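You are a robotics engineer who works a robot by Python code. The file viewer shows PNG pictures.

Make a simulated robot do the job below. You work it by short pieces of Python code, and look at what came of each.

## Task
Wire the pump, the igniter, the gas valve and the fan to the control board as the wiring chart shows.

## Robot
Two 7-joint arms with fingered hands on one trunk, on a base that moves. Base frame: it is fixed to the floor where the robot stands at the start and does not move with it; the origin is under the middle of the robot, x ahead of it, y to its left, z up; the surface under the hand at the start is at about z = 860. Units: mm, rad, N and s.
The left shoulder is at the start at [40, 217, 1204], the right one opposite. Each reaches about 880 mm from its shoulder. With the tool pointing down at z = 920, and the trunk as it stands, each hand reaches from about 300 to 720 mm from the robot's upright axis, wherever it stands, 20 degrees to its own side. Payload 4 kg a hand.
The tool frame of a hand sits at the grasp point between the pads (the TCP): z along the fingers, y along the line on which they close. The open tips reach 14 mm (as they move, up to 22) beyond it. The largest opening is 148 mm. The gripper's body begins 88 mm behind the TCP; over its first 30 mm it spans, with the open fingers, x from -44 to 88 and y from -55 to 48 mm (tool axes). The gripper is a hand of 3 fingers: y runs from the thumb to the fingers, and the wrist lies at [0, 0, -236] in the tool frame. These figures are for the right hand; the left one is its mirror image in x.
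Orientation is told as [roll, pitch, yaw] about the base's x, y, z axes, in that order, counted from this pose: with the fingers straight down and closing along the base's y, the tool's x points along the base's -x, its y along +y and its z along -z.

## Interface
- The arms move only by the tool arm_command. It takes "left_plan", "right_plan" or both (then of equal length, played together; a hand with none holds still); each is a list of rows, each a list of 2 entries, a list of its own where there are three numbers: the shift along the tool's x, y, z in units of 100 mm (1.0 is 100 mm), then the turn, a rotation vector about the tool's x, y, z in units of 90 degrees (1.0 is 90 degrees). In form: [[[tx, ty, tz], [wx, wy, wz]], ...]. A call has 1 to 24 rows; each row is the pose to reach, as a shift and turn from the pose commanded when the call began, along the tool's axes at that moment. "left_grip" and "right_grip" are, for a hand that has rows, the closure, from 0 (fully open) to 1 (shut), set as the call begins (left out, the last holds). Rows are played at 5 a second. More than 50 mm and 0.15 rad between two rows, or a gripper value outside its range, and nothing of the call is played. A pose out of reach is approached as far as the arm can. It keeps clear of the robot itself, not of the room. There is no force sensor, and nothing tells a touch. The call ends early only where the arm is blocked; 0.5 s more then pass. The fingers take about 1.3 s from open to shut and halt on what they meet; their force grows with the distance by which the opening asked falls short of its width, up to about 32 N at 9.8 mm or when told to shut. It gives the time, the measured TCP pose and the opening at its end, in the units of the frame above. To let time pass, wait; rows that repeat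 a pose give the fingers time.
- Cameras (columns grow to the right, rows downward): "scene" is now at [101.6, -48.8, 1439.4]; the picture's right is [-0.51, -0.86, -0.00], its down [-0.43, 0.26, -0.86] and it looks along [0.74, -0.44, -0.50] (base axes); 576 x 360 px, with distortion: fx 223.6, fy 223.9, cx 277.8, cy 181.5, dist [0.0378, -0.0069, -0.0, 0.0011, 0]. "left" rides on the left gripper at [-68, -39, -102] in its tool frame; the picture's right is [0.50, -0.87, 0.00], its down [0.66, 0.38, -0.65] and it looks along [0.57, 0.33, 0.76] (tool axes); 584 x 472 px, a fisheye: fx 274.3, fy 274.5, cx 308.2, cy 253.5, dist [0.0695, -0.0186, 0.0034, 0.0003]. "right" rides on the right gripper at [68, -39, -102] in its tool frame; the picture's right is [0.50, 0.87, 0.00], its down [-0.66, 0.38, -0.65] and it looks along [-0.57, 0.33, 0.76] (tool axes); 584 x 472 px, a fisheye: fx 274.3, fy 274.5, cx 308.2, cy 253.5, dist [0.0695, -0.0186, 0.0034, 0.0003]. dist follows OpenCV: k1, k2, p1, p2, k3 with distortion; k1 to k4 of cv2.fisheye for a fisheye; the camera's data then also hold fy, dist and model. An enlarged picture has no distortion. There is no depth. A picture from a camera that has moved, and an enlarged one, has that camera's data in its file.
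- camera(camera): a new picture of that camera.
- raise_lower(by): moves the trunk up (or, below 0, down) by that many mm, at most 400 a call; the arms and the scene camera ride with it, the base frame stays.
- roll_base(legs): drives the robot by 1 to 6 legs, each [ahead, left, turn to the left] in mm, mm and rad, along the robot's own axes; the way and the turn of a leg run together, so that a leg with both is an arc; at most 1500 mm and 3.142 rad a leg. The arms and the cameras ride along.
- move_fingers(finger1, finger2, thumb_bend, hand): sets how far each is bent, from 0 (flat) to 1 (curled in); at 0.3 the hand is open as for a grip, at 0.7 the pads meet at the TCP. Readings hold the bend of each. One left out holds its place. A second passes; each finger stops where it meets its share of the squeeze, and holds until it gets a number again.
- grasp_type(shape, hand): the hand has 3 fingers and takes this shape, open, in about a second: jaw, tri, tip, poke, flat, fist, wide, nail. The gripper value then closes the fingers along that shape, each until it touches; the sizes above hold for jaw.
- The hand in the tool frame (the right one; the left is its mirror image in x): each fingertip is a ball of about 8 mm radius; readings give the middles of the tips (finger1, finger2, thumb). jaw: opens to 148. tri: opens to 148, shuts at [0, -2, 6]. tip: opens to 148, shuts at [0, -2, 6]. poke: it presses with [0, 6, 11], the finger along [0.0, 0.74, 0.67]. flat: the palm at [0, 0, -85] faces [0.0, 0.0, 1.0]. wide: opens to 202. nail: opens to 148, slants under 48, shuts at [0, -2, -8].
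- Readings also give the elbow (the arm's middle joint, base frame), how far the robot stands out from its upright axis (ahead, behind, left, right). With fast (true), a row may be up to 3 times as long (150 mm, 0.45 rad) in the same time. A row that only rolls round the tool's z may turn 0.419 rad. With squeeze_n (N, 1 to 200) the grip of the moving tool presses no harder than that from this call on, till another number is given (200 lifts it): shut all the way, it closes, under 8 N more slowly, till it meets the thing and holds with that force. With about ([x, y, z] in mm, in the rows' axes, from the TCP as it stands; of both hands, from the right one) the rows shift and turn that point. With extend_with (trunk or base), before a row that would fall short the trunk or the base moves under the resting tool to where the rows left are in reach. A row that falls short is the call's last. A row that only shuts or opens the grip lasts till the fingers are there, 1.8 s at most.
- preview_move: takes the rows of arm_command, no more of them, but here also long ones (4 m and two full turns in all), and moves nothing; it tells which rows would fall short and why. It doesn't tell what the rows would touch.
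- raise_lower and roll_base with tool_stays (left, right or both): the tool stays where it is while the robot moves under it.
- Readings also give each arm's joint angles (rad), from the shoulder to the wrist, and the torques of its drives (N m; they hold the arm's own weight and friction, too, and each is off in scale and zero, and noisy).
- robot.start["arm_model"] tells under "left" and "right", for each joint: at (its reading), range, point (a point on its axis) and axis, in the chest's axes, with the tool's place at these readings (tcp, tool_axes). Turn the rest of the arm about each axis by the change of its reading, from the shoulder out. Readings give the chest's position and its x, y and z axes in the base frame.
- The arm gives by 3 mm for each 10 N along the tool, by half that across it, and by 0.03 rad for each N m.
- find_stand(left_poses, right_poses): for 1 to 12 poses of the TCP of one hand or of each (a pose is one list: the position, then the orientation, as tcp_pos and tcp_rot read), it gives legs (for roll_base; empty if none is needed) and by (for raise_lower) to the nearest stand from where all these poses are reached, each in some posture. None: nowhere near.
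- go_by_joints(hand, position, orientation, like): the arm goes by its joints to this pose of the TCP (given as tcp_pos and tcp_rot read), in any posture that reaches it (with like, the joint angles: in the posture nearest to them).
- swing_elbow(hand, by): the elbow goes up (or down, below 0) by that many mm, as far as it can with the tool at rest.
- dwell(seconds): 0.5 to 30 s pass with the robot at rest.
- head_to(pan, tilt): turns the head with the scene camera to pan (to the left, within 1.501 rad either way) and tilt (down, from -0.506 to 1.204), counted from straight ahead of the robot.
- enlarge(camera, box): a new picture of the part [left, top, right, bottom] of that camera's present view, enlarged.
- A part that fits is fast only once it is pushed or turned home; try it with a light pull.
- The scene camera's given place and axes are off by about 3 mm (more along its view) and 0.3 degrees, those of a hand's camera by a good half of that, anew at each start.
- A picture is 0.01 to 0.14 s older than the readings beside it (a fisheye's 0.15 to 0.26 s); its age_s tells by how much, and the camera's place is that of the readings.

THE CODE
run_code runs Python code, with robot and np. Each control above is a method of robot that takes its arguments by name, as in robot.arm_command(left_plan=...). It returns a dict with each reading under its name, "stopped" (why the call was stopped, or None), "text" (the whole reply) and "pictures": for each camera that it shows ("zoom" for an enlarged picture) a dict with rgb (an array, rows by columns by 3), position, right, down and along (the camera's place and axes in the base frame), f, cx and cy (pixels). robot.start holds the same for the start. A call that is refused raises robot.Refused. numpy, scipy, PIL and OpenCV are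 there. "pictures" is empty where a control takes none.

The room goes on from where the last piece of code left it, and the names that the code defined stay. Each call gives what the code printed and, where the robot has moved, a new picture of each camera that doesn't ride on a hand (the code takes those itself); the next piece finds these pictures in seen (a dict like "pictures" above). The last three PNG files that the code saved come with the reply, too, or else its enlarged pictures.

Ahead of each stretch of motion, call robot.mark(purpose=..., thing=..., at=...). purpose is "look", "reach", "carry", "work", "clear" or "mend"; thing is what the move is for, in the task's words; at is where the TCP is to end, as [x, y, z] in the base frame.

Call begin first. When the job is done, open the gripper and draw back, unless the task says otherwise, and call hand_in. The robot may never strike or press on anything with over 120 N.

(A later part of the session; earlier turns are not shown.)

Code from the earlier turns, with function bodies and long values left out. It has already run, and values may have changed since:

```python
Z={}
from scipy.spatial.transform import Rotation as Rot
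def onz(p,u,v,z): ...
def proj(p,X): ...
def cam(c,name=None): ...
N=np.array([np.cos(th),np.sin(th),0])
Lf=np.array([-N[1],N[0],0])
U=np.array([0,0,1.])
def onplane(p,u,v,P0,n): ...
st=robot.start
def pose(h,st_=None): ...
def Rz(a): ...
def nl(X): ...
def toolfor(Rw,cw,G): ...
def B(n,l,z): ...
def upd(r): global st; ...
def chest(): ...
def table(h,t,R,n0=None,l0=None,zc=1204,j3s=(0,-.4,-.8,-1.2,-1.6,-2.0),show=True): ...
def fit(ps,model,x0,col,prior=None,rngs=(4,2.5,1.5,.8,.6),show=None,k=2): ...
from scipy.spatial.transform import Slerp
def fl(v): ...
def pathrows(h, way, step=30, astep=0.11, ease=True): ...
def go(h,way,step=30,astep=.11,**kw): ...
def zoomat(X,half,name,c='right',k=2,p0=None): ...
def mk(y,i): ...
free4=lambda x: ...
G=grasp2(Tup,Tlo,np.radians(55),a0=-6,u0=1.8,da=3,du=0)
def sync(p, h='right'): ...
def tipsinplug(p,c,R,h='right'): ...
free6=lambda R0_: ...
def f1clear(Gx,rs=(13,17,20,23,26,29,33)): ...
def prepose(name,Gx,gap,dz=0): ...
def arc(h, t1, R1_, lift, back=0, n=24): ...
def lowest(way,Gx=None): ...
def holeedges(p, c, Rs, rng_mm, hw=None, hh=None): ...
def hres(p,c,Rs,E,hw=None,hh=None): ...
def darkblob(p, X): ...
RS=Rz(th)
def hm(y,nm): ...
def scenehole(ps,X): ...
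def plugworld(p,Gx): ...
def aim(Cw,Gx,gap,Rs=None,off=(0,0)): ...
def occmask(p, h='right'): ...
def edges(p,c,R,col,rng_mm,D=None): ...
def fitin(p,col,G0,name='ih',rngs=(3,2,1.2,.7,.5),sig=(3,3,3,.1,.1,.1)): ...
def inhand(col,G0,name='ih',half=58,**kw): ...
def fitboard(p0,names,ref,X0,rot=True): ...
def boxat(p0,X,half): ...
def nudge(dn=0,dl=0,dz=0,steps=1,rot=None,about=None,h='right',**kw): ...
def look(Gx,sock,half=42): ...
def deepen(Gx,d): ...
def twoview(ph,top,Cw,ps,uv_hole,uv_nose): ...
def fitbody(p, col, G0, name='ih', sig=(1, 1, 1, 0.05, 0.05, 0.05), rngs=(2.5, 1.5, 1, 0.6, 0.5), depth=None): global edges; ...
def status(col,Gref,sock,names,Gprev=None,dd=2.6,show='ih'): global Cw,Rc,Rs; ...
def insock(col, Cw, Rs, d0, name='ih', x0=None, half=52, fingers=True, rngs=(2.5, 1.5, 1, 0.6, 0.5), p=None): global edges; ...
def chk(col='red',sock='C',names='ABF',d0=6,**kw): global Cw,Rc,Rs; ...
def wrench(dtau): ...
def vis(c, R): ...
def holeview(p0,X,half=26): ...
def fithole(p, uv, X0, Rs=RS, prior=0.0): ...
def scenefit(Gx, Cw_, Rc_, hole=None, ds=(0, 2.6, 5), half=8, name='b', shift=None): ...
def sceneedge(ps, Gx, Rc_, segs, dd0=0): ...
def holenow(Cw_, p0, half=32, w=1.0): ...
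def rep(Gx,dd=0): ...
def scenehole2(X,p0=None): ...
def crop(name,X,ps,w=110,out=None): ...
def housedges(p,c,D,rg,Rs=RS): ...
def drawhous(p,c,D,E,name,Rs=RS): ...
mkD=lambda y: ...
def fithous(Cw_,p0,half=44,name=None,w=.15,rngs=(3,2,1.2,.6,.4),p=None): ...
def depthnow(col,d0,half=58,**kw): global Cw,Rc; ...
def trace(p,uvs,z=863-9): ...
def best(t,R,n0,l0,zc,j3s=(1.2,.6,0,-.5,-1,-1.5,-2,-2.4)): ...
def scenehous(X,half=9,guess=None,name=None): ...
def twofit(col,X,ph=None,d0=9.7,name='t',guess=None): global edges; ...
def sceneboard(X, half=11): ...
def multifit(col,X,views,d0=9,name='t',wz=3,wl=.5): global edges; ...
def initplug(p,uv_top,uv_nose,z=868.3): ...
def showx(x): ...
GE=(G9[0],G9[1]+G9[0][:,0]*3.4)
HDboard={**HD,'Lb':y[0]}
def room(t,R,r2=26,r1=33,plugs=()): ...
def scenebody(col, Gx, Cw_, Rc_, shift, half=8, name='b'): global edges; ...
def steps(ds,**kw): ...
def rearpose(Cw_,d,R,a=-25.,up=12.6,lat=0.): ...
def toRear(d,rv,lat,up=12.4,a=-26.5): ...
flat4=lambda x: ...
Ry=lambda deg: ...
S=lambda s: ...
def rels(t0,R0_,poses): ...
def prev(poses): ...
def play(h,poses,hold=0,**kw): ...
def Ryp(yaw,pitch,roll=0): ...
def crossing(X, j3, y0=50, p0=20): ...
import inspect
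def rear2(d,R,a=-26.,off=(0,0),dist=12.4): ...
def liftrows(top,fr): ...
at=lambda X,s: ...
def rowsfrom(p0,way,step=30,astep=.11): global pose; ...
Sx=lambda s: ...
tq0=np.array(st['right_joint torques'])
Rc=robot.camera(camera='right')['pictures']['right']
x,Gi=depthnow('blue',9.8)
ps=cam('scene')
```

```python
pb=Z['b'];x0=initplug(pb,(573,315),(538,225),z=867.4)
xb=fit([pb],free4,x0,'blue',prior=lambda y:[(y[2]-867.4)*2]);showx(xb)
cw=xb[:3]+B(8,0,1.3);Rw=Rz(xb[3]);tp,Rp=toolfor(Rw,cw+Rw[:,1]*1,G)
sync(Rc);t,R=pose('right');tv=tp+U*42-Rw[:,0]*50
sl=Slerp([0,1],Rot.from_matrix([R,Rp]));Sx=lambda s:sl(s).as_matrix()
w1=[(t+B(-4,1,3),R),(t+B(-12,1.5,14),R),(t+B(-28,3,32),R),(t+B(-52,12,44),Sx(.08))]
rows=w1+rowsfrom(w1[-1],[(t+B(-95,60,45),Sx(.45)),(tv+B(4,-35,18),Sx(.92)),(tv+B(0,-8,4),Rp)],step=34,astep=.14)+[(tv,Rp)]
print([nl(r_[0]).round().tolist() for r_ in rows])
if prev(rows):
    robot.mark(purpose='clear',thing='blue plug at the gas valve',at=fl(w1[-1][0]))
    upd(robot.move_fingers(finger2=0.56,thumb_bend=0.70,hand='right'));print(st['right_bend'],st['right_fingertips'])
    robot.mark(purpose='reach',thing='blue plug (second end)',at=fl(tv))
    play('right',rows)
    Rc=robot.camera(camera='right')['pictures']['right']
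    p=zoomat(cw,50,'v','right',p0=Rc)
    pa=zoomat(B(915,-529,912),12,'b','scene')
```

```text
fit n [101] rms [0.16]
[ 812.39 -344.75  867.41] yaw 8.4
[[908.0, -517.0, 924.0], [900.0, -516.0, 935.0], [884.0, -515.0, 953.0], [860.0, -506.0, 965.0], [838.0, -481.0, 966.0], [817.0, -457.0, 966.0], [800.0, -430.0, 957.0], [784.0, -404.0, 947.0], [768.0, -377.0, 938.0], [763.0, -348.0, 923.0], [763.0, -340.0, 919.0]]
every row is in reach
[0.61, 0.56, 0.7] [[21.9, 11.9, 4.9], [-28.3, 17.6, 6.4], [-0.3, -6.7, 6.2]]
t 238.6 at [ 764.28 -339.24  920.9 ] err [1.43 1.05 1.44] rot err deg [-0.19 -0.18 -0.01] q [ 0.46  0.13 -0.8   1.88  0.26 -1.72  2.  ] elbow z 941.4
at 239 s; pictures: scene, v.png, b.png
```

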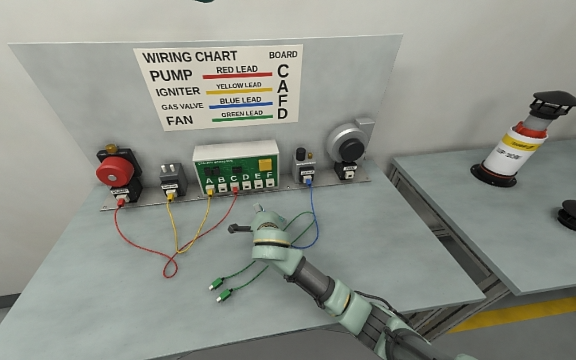

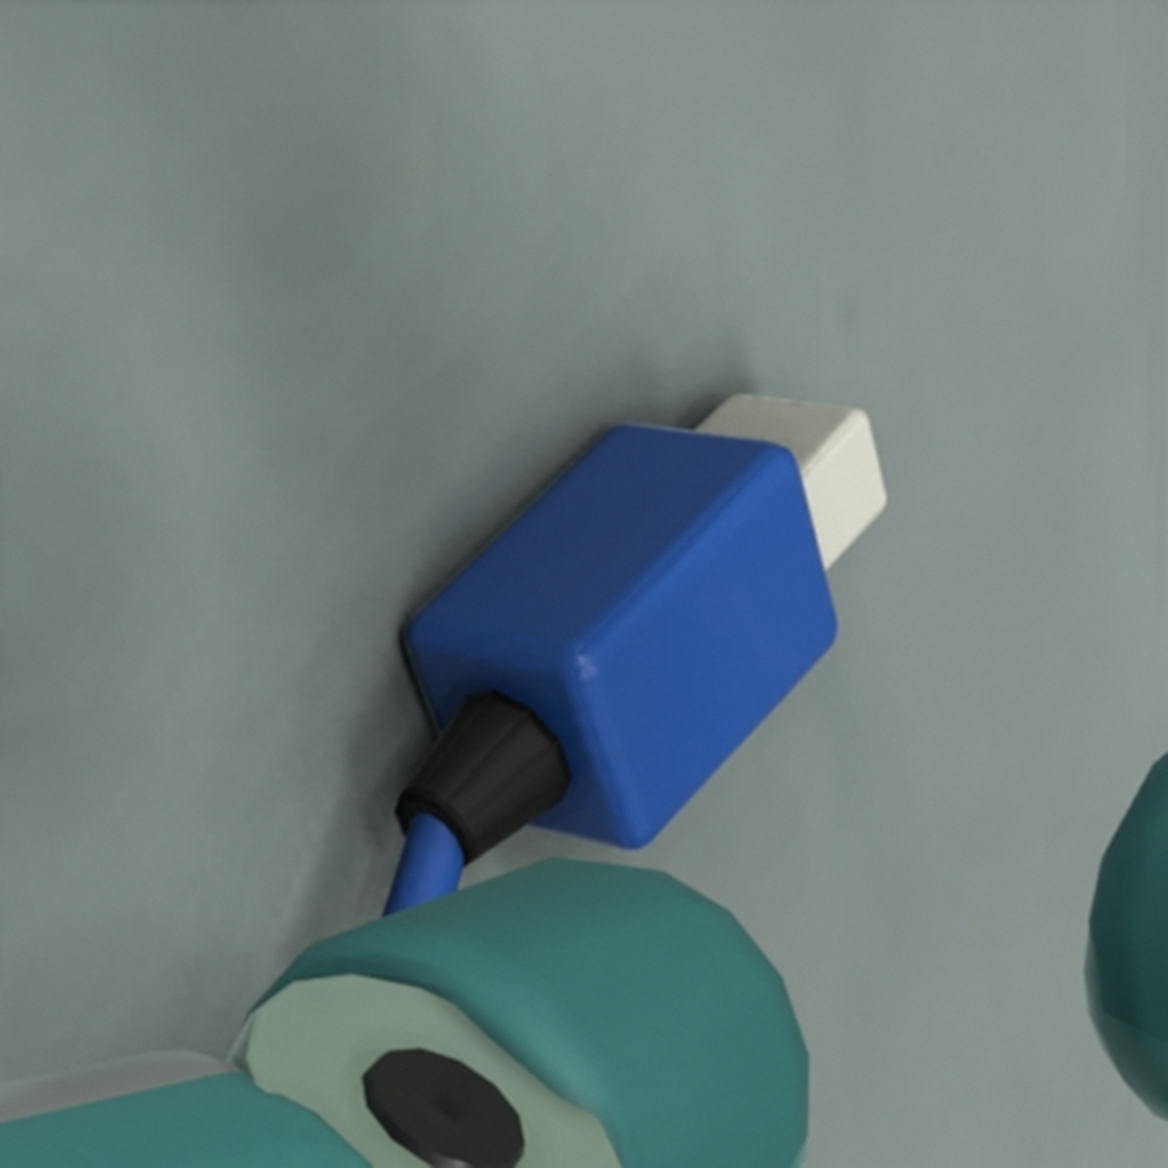

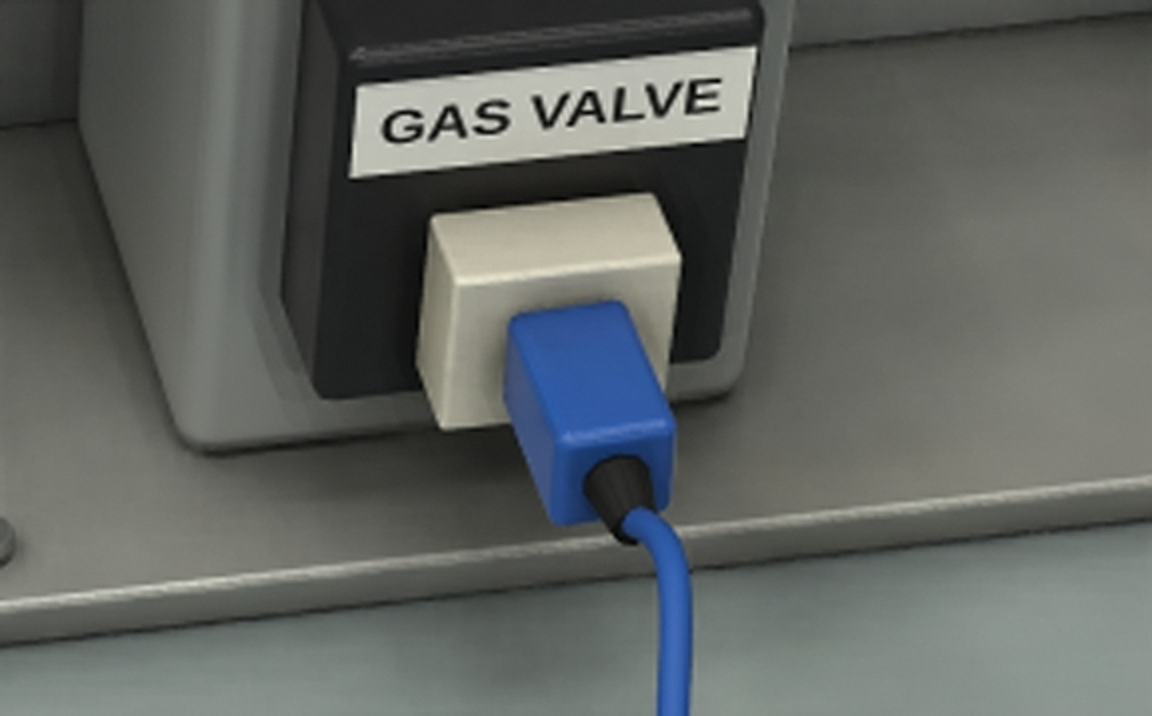

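```python
p=Z['v'];x0=initplug(p,(705,645),(842,485),z=868.5);showx(x0)
xv=fit([p],free4,x0,'blue',prior=lambda y:[(y[2]-868.5)*.3]);showx(xv)
xv=fit([p],free4,xv,'blue',prior=lambda y:[(y[2]-868.5)*5],rngs=(1.5,1,.6));showx(xv)
ps=cam('scene');print('edge',nl(onz(ps,200,354,861)),nl(onz(ps,470,301,861)),'elbow',nl(np.array(st['right_elbow'])),'chest',nl(chest()[0]))
cw=xv[:3];Rw=Rz(xv[3]-np.radians(3));tp,Rp=toolfor(Rw,cw+Rw[:,1]*1.2,G)
table('right',tp,Rp,j3s=(-.6,-.8,-1,-1.2))
tg,Rg=aim(B(928,-383,914),GE,20);table('right',tg,Rg,j3s=(-.4,-.8,-1.2,-1.6))
```

```text
[ 821.79 -346.05  868.5 ] yaw 6.3
fit n [98] rms [0.04]
[ 824.06 -347.54  867.95] yaw 8.4
fit n [98] rms [0.07]
[ 823.43 -347.17  868.48] yaw 8.3
edge [ 446.46 -163.56  861.  ] [ 456.18 -834.81  861.  ] elbow [ 408.69 -540.27  941.4 ] chest [ 192.61 -300.65 1260.  ]
    [ 0.43 -0.04 -0.6   1.56  0.02 -1.39  1.77] margin 0.36 elbow [ 403. -484.  941.]
    [ 0.43 -0.04 -0.6   1.56  2.37  1.39 -2.16] margin 0.36 elbow [ 404. -484.  941.]
    [ 0.53  0.07 -0.8   1.56  0.13 -1.47  2.  ] margin 0.48 elbow [ 431. -522.  956.]
    [ 0.53  0.07 -0.8   1.56  2.42  1.47 -1.99] margin 0.44 elbow [ 431. -522.  956.]
    [ 0.64  0.16 -1.    1.56  0.24 -1.53  2.21] margin 0.56 elbow [ 460. -551.  979.]
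    [ 0.64  0.16 -1.    1.56  2.49  1.53 -1.83] margin 0.37 elbow [ 460. -551.  979.]
    [ 0.77  0.22 -1.2   1.56  0.35 -1.56  2.4 ] margin 0.60 elbow [ 487. -571. 1008.]
    [ 0.77  0.22 -1.2   1.56  2.57  1.56 -1.66] margin 0.30 elbow [ 487. -571. 1008.]
    [ 0.54  0.28 -0.4   1.32  1.32 -0.68  1.82] margin 0.69 elbow [ 434. -608.  972.]
    [ 0.54  0.28 -0.4   1.32 -2.17  0.68 -1.67] margin 0.69 elbow [ 434. -608.  972.]
    [ 0.68  0.47 -0.8   1.32  1.33 -0.37  1.98] margin 0.87 elbow [ 454. -661. 1012.]
    [ 0.68  0.47 -0.8   1.32 -2.    0.37 -1.35] margin 0.86 elbow [ 454. -661. 1012.]
    [ 0.86  0.57 -1.2   1.32  0.96 -0.11  2.49] margin 0.51 elbow [ 480. -690. 1060.]
    [ 0.86  0.57 -1.2   1.32 -2.24  0.11 -0.71] margin 0.62 elbow [ 480. -690. 1060.]
    [ 1.07  0.6  -1.6   1.32 -1.11 -0.18 -1.45] margin 0.97 elbow [ 507. -698. 1109.]
    [ 1.07  0.6  -1.6   1.32  1.95  0.18  1.6 ] margin 0.91 elbow [ 507. -698. 1108.]
at 239 s; pictures: scene.png
```

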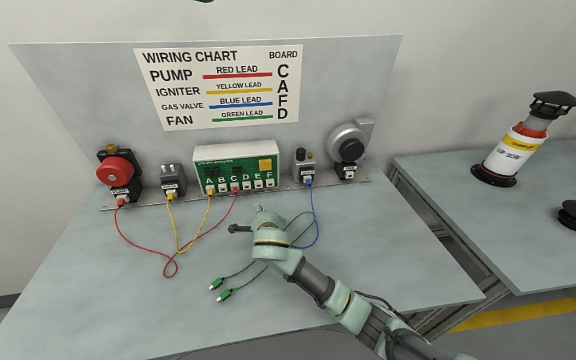

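```python
sync(Rc)
robot.mark(purpose='reach',thing='blue plug (second end)',at=fl(tp))
tp=tp+U*.5
go('right',[(tp+U*24-Rw[:,0]*15,Rp),(tp+U*8-Rw[:,0]*3,Rp),(tp,Rp)],step=18)
t,R=pose('right');Gg=(R.T@Rz(xv[3]),R.T@(cw-t))
Gq=inhand('blue',Gg);print(st['right_fingertips'])
```

```text
t 240.1 at [ 814.48 -334.82  877.3 ] err [-1.5  -0.06 -0.43] rot err deg [-0.06 -0.04 -0.1 ] q [ 0.55  0.09 -0.84  1.57  0.15 -1.5   2.04] elbow z 959.8
fit n [70] rms [0.07]
plug in tool [-10.94   5.01  12.66] turn [-0.28  0.14 -0.1 ] tips in plug [ 12.24  19.18  25.85 -10.78 -20.85   1.73  -3.92  17.27   0.9 ]
[[21.9, 11.9, 4.9], [-29.9, 17.3, 6.1], [-0.4, -7.8, 6.4]]
at 240 s; pictures: scene, ihraw.png, ih0.png
```

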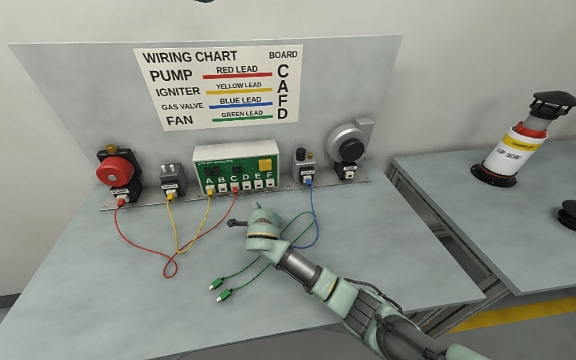

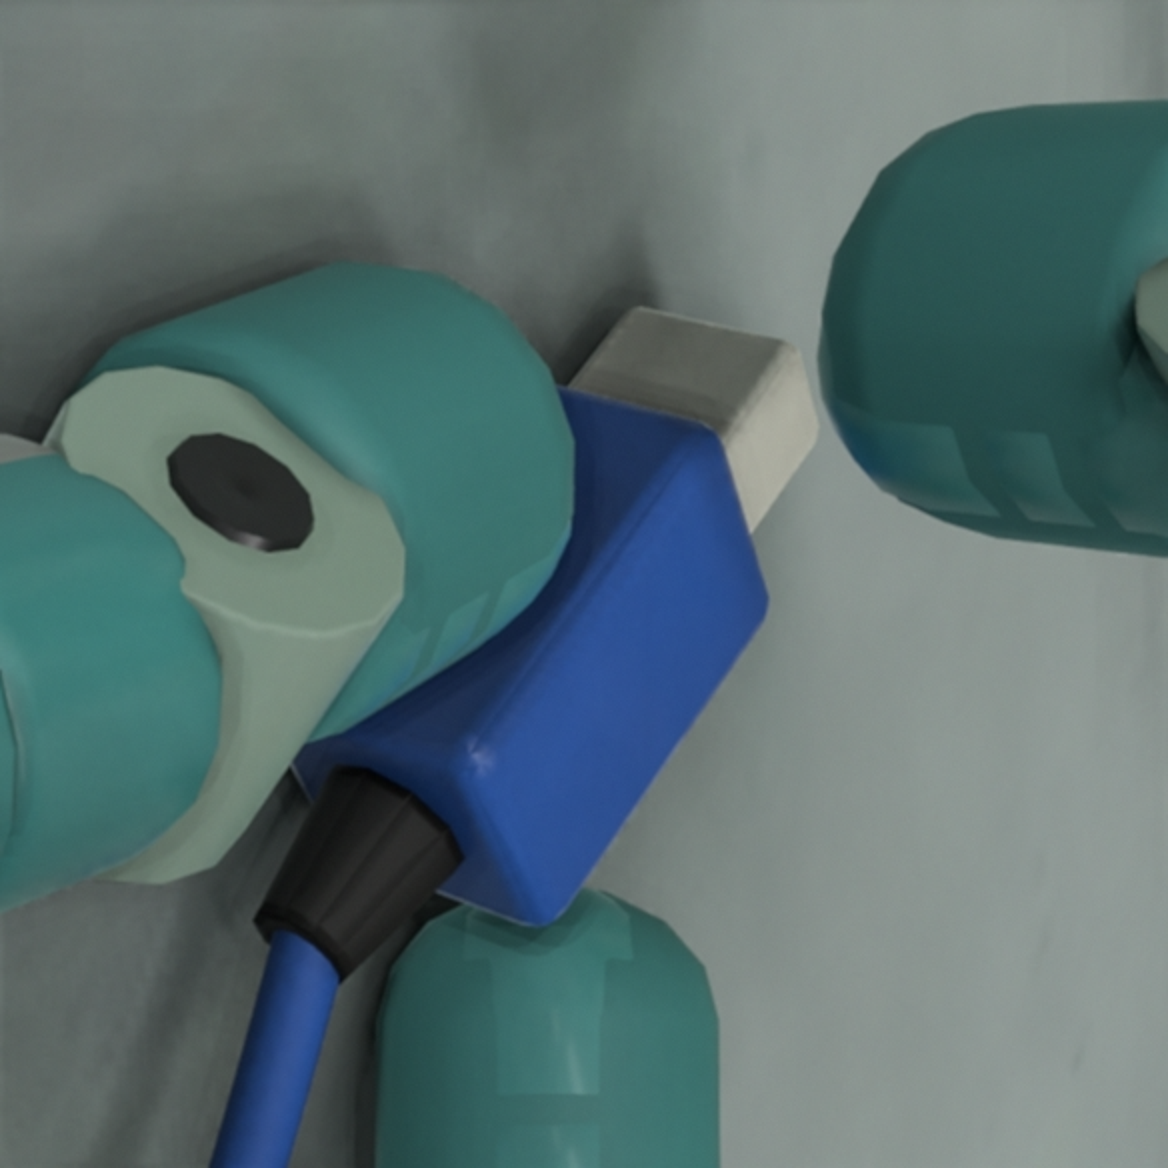

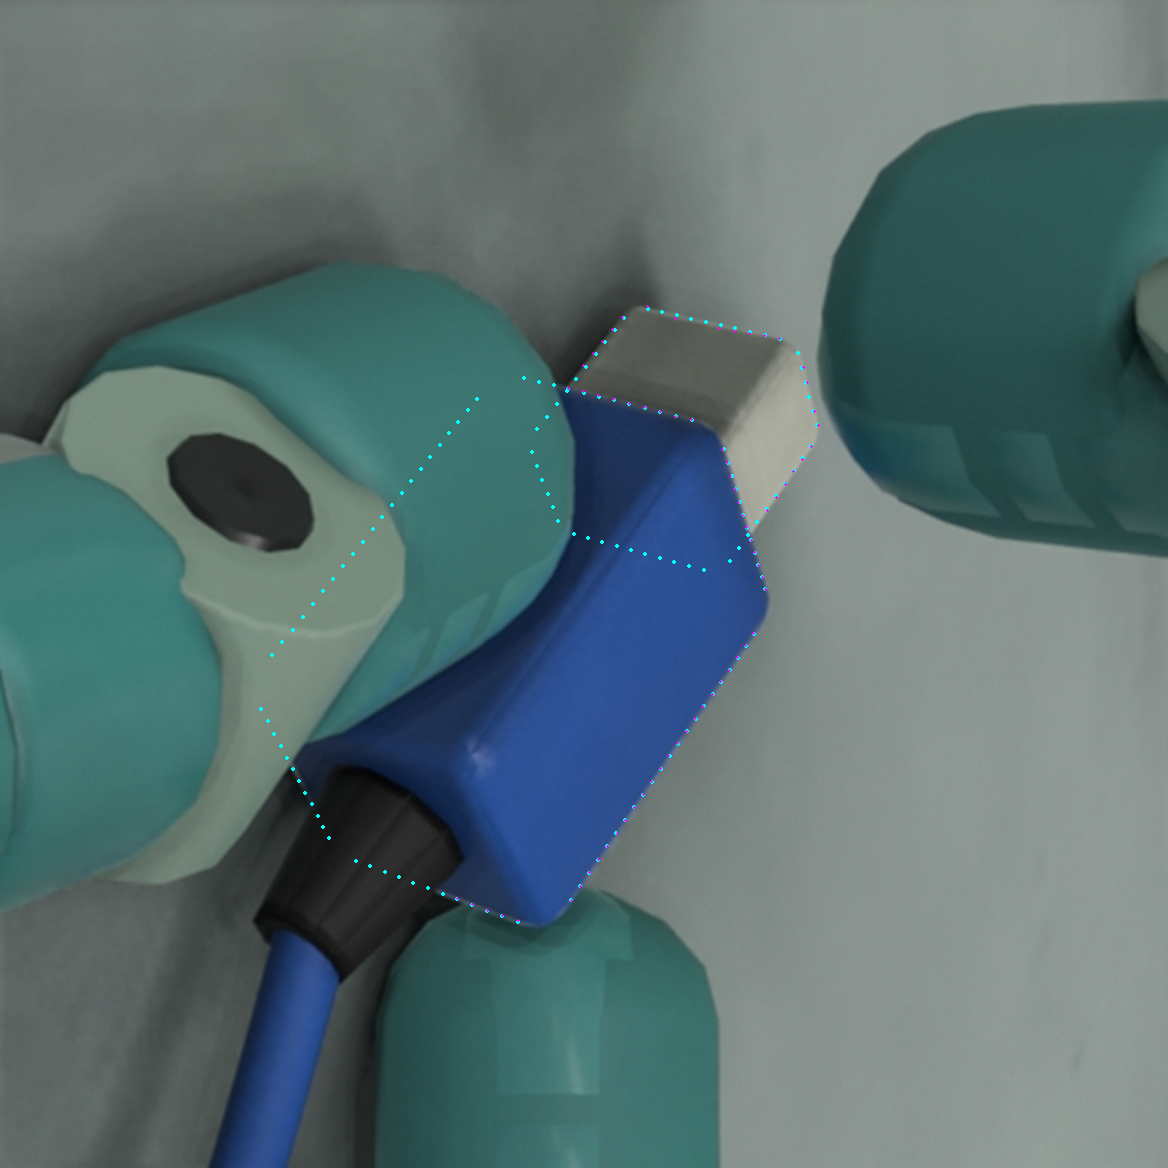

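```python
upd(robot.move_fingers(thumb_bend=0.735,finger2=0.76,finger1=0.58,hand='right'));print(st['right_bend'],st['right_fingertips'])
G1=inhand('blue',Gq);G1=fitin(Z['ihraw'],'blue',G1)
print('turn from G',np.degrees(Rot.from_matrix(G[0].T@G1[0]).as_rotvec()),'wrist',(np.array([0,0,-236])-G1[1])@G1[0])
HD=HDboard;Cw=B(928,-383,914);t_,R_=aim(Cw,G1,-10);room(t_,R_)
Rc=cam('right');print(proj(Rc,Cw))
```

```text
[0.57, 0.61, 0.7] [[28.1, 15.9, 5.6], [-19.0, 15.2, 7.3], [-0.6, -2.9, 5.5]]
fit n [71] rms [0.06]
plug in tool [-8.62  7.78 11.76] turn [-0.88 -2.2   0.68] tips in plug [ 17.15  20.16  27.41  -6.45 -11.72   1.95  -4.28  14.06   1.33]
fit n [71] rms [0.06]
plug in tool [-8.61  7.78 11.75] turn [-0.01  0.01 -0.02] tips in plug [ 17.15  20.14  27.41  -6.44 -11.73   1.94  -4.28  14.04   1.32]
turn from G [-1.07 -2.03  3.67] wrist [-192.03   48.56  149.27]
{'bench': (14.7, 'f2'), 'face': (0.8, 'f1'), 'housings': (-0.9, 'f1')}
[[436.66 211.05]]
at 241 s; pictures: scene, ihraw.png, ih0.png, right.png
```

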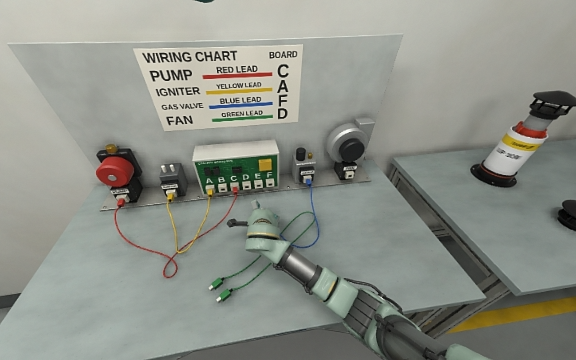

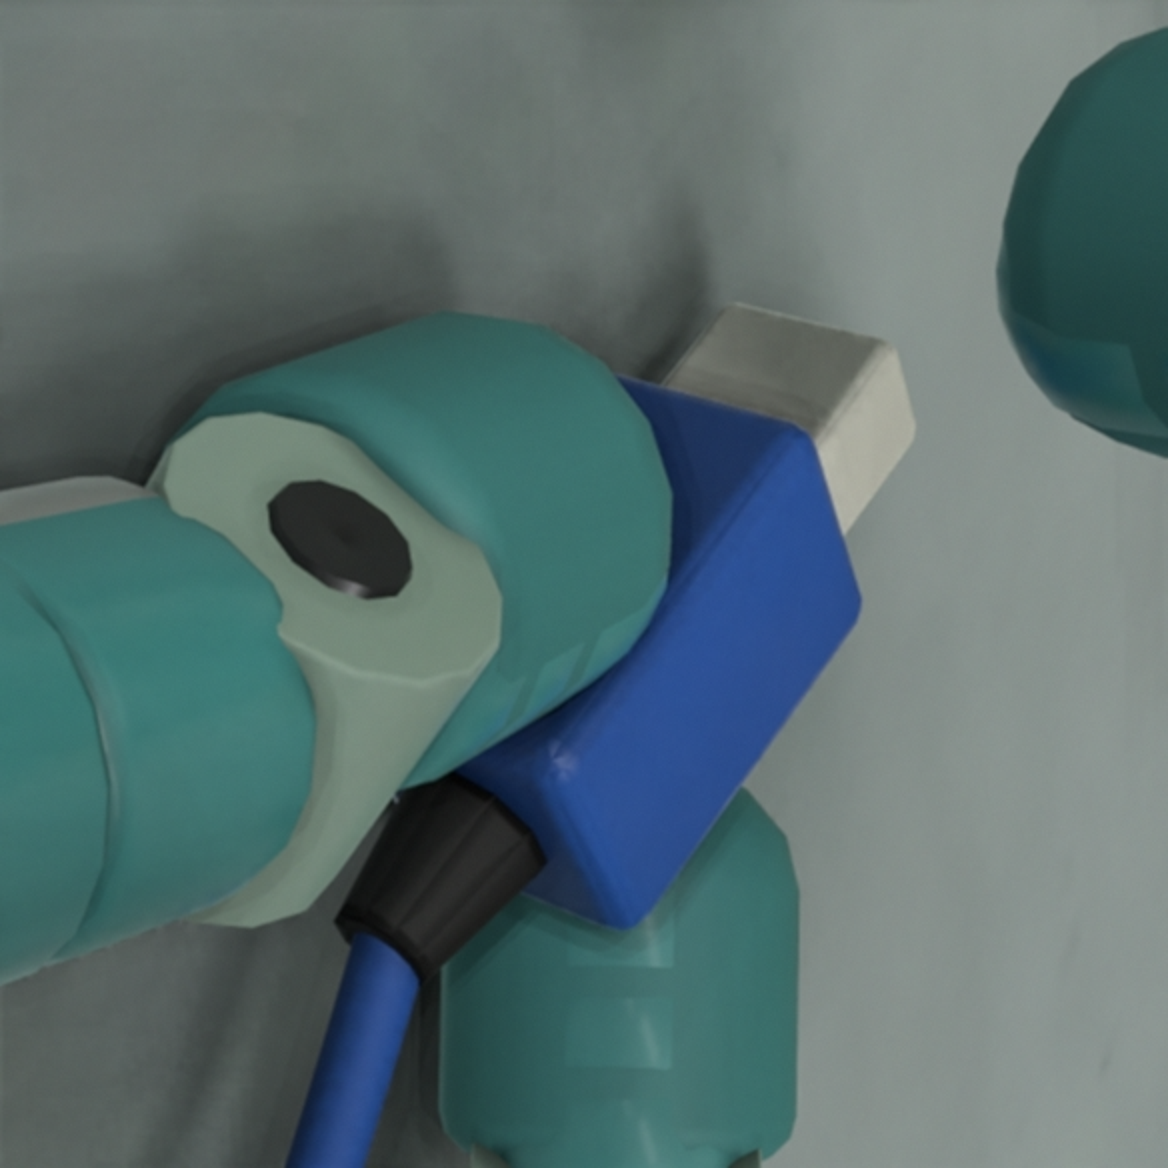

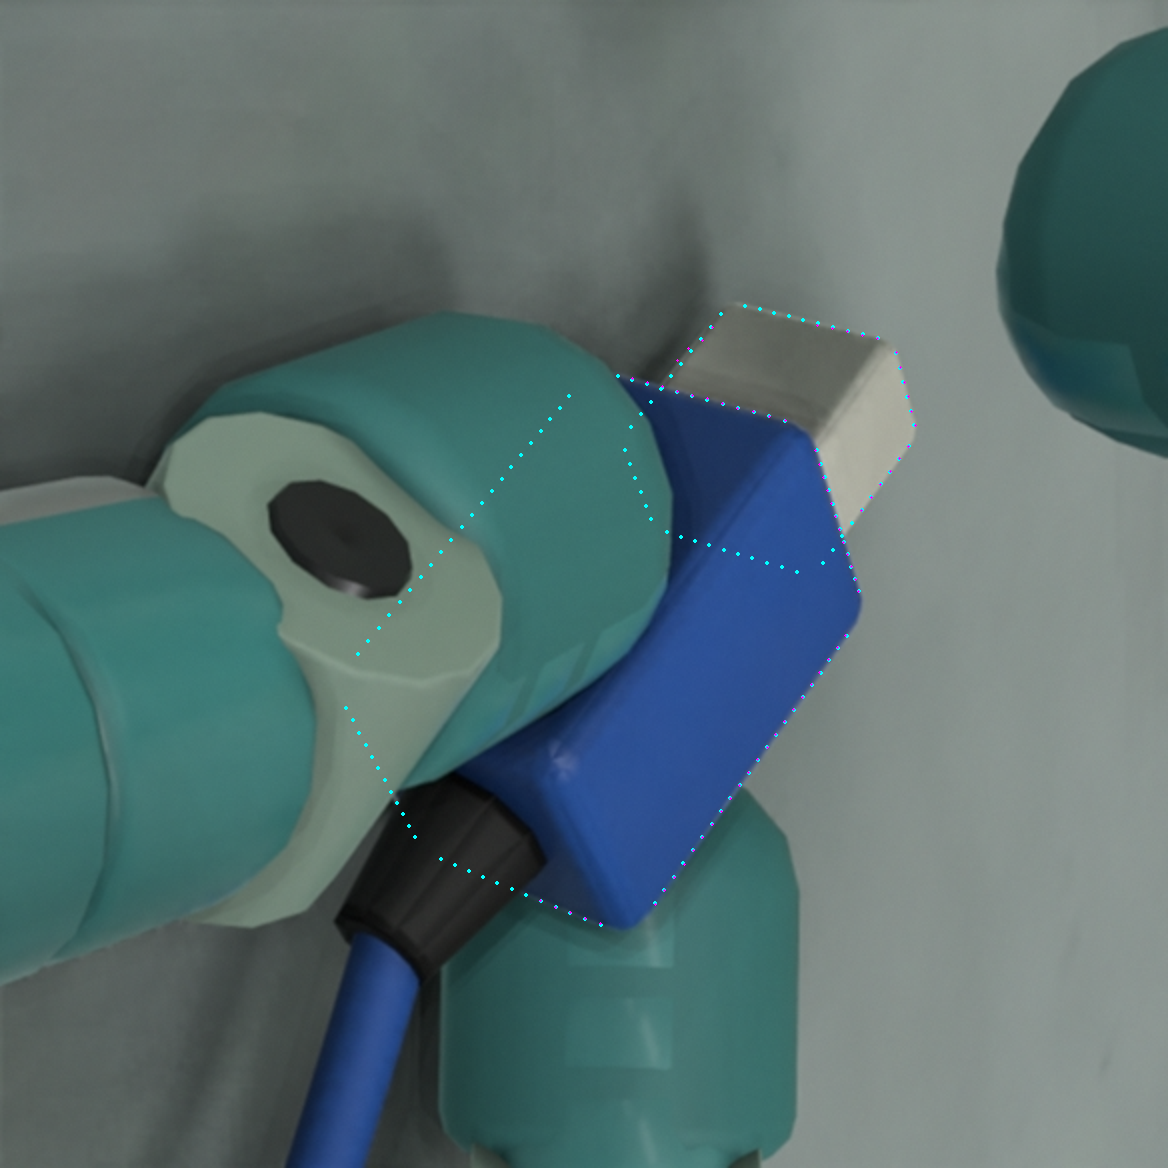

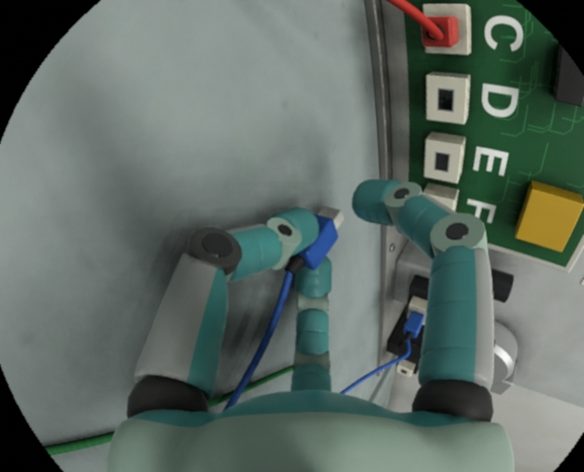

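```python
p=robot.enlarge(camera='right',box=[412,130,476,194])['pictures']['zoom']
XE=fithous(onplane(Rc,442,161.5,B(928,0,0),N),Rc,half=36,w=.05)
XD=fithous(onplane(Rc,446,100,B(928,0,0),N),Rc,half=38,w=.05)
print('pitch',nl(XD-XE))
XC=fithous(XD+(XD-XE),Rc,half=40,w=.3,name='h')
xC,_=insock('red',XC,RS,9.6,name='a',half=42,fingers=False,rngs=(3.5,2.5,1.5,1,.6,.5))
Cw=XE-Lf*44
```

```text
housing n 134 rms 0.087 [ 926.01 -339.78  914.1 ] moved [-1.99  0.44  0.33]
housing n 134 rms 0.085 [ 925.98 -296.08  914.07] moved [-2.02  0.46  0.23]
pitch [-0.02 43.7  -0.03]
housing n 112 rms 0.072 [ 926.63 -252.3   913.96] moved [ 0.67  0.08 -0.08]
fit n [76] rms [0.03]
depth 7.2 off [0.11 0.35] turn [ 0.24 -1.29  4.56] tips (a,up,right) [ -80.25  -14.23   65.12 -101.    -39.29   99.22 -100.78  -40.45   73.37]
at 241 s; pictures: h.png, araw.png, a0.png
```

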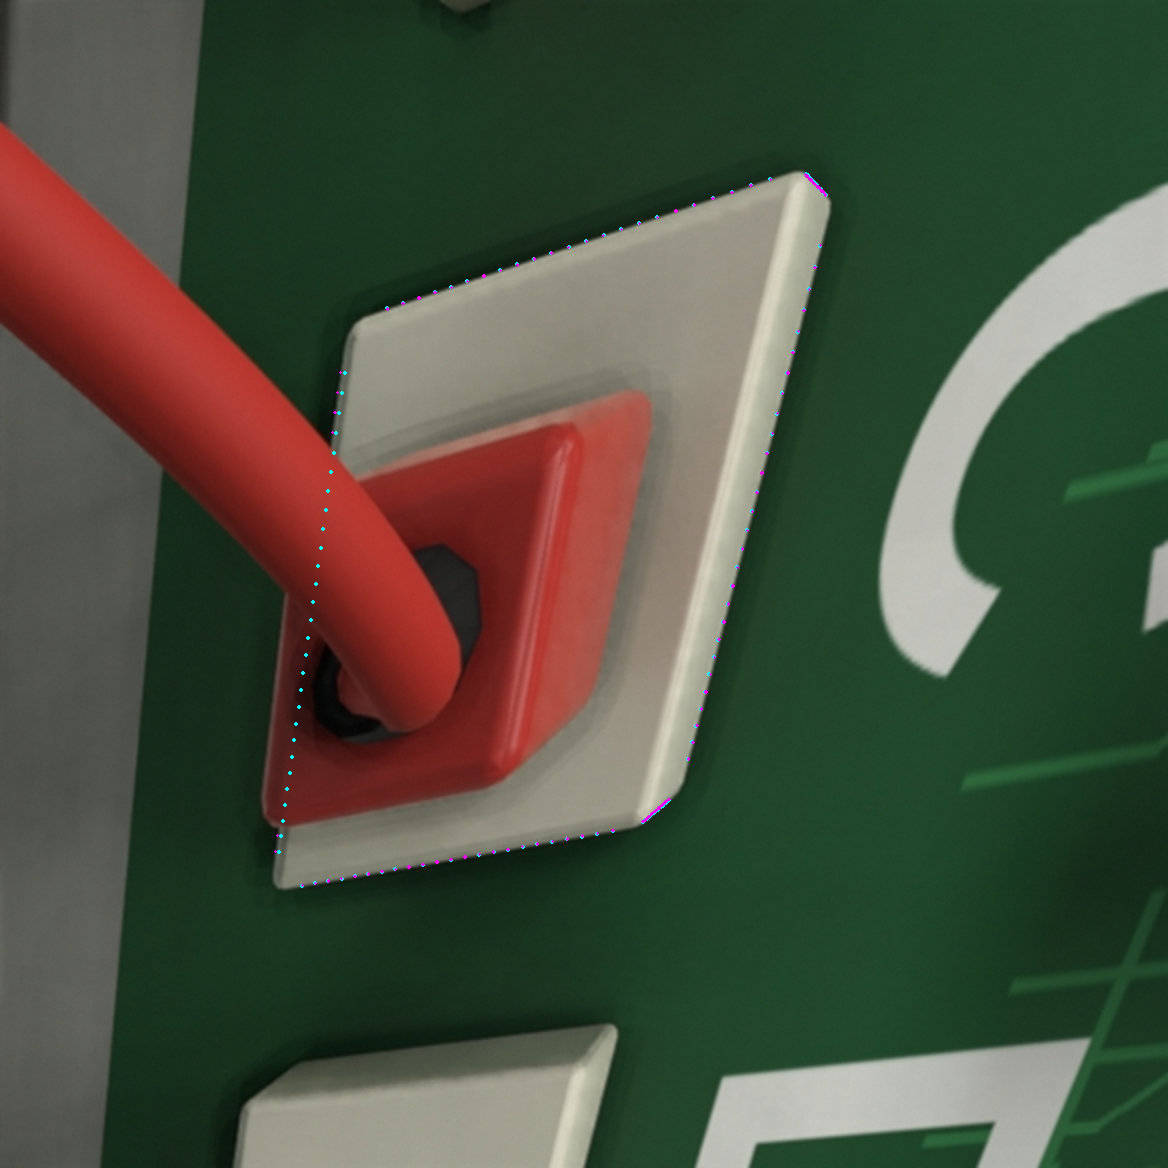

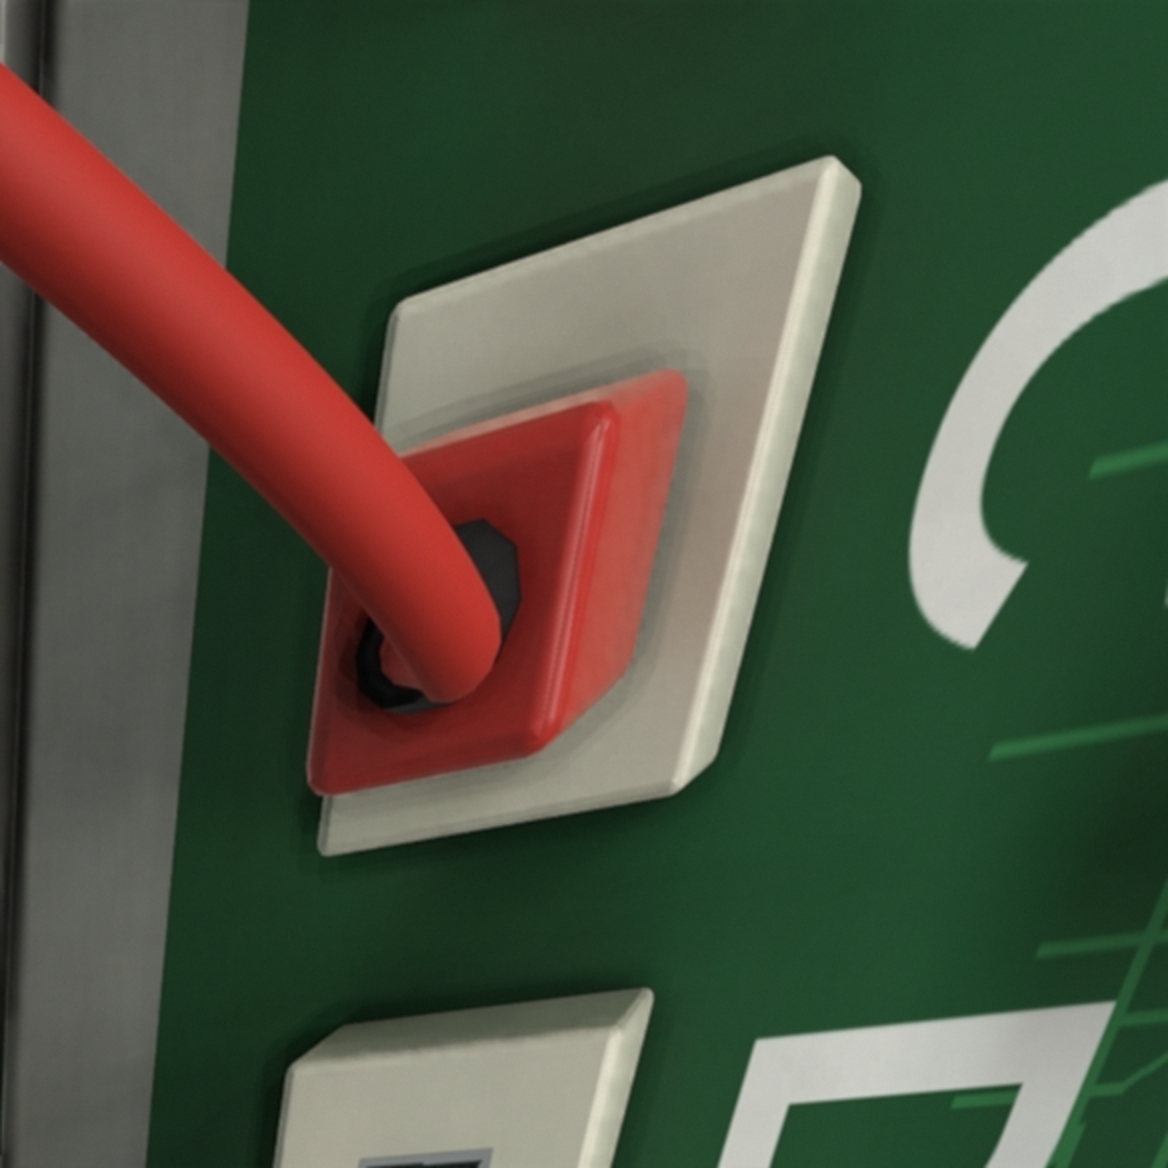

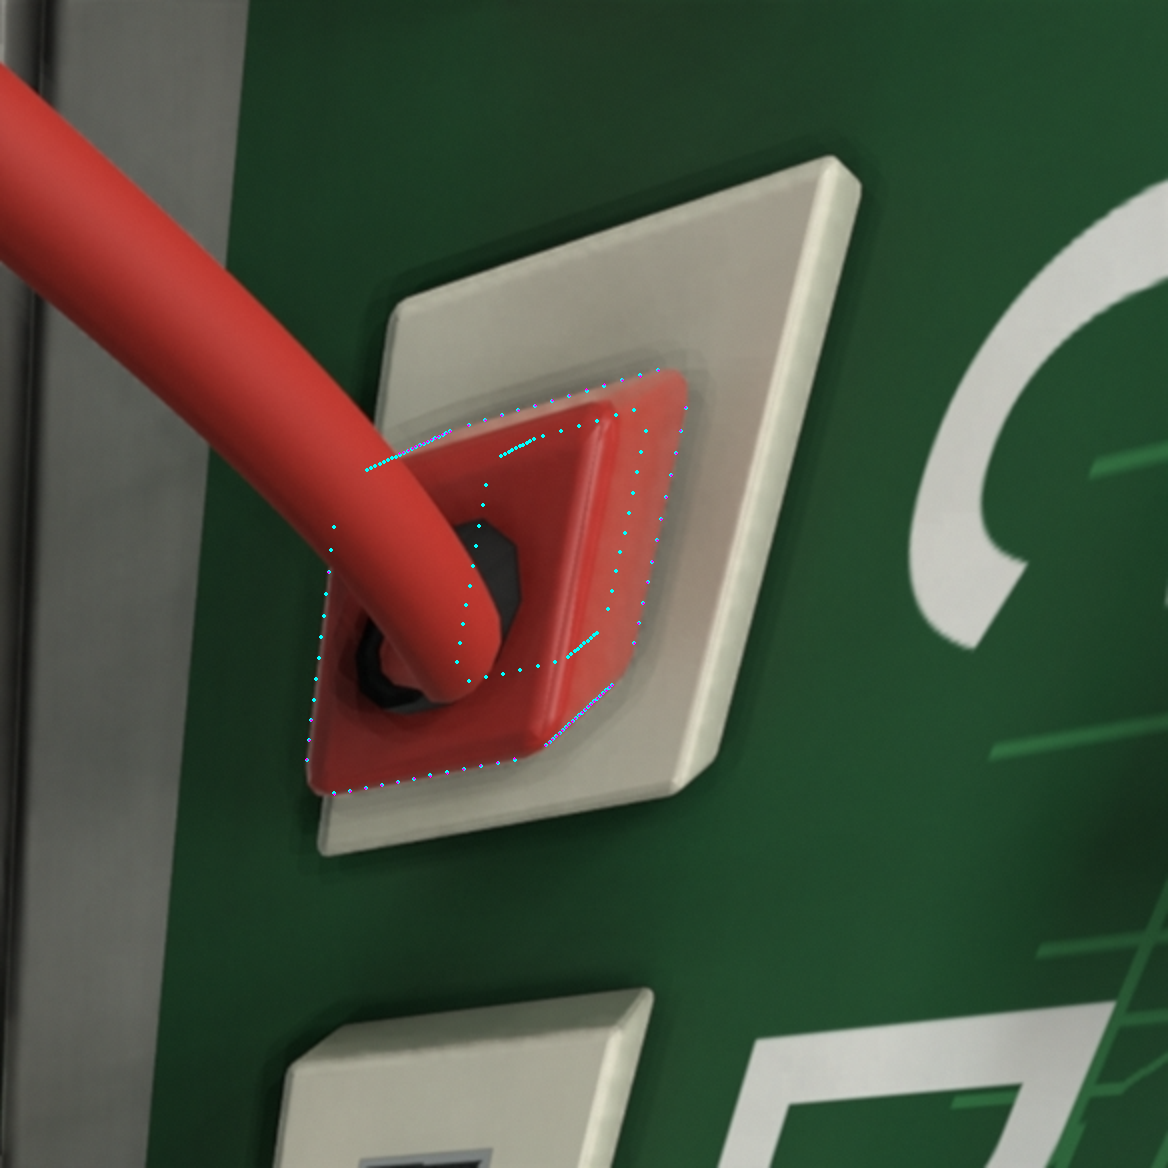

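```python
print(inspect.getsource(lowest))
sync(Rc)
tg,Rg=aim(Cw,G1,25,off=(0,1));t,R=pose('right');c0=t+R@G1[1];c1=tg+Rg@G1[1];print(nl(c0),nl(c1))
sl=Slerp([0,1],Rot.from_matrix([R,Rg]));Sx=lambda s:sl(s).as_matrix();d=nl(c1-c0)
at=lambda X,s:(c0+B(*X)-Sx(s)@G1[1],Sx(s))
way=[at((0,0,16),0),at((d[0]*.15,d[1]*.2,d[2]*.85),.25),at((d[0]*.5,d[1]*.65,d[2]+8),.7),at((d[0]*.85,d[1]*.95,d[2]+4),.97),(tg,Rg)]
rows=pathrows('right',way,step=26,astep=.145);print(len(rows));lowest(rows,G1)
if prev(rows):
    robot.mark(purpose='carry',thing='blue plug to board socket F',at=fl(tg))
    play('right',rows)
    G2=inhand('blue',G1)
    Rc=robot.camera(camera='right')['pictures']['right'];Cw=fithous(Cw,Rc,name='h');rep(G2)
    print('turn from G',np.degrees(Rot.from_matrix(G[0].T@G2[0]).as_rotvec()),'wrist',(np.array([0,0,-236])-G2[1])@G2[0])
```

```text
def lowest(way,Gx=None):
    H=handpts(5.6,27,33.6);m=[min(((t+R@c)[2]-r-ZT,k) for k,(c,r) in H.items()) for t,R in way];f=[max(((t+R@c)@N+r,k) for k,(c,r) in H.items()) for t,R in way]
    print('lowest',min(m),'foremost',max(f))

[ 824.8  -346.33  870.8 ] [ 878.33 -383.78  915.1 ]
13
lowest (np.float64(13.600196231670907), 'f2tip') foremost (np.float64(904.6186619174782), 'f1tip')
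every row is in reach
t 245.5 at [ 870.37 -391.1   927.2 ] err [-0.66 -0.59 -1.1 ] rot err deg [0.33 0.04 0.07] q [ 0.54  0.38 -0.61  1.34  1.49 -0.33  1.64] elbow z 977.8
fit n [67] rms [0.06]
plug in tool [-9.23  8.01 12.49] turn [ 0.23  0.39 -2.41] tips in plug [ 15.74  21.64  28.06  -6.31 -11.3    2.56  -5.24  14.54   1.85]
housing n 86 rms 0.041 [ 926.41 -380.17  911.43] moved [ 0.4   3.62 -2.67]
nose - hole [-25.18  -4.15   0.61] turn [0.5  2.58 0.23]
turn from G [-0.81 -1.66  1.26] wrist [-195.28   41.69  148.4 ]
at 245 s; pictures: scene, ihraw.png, ih0.png, h.png
```

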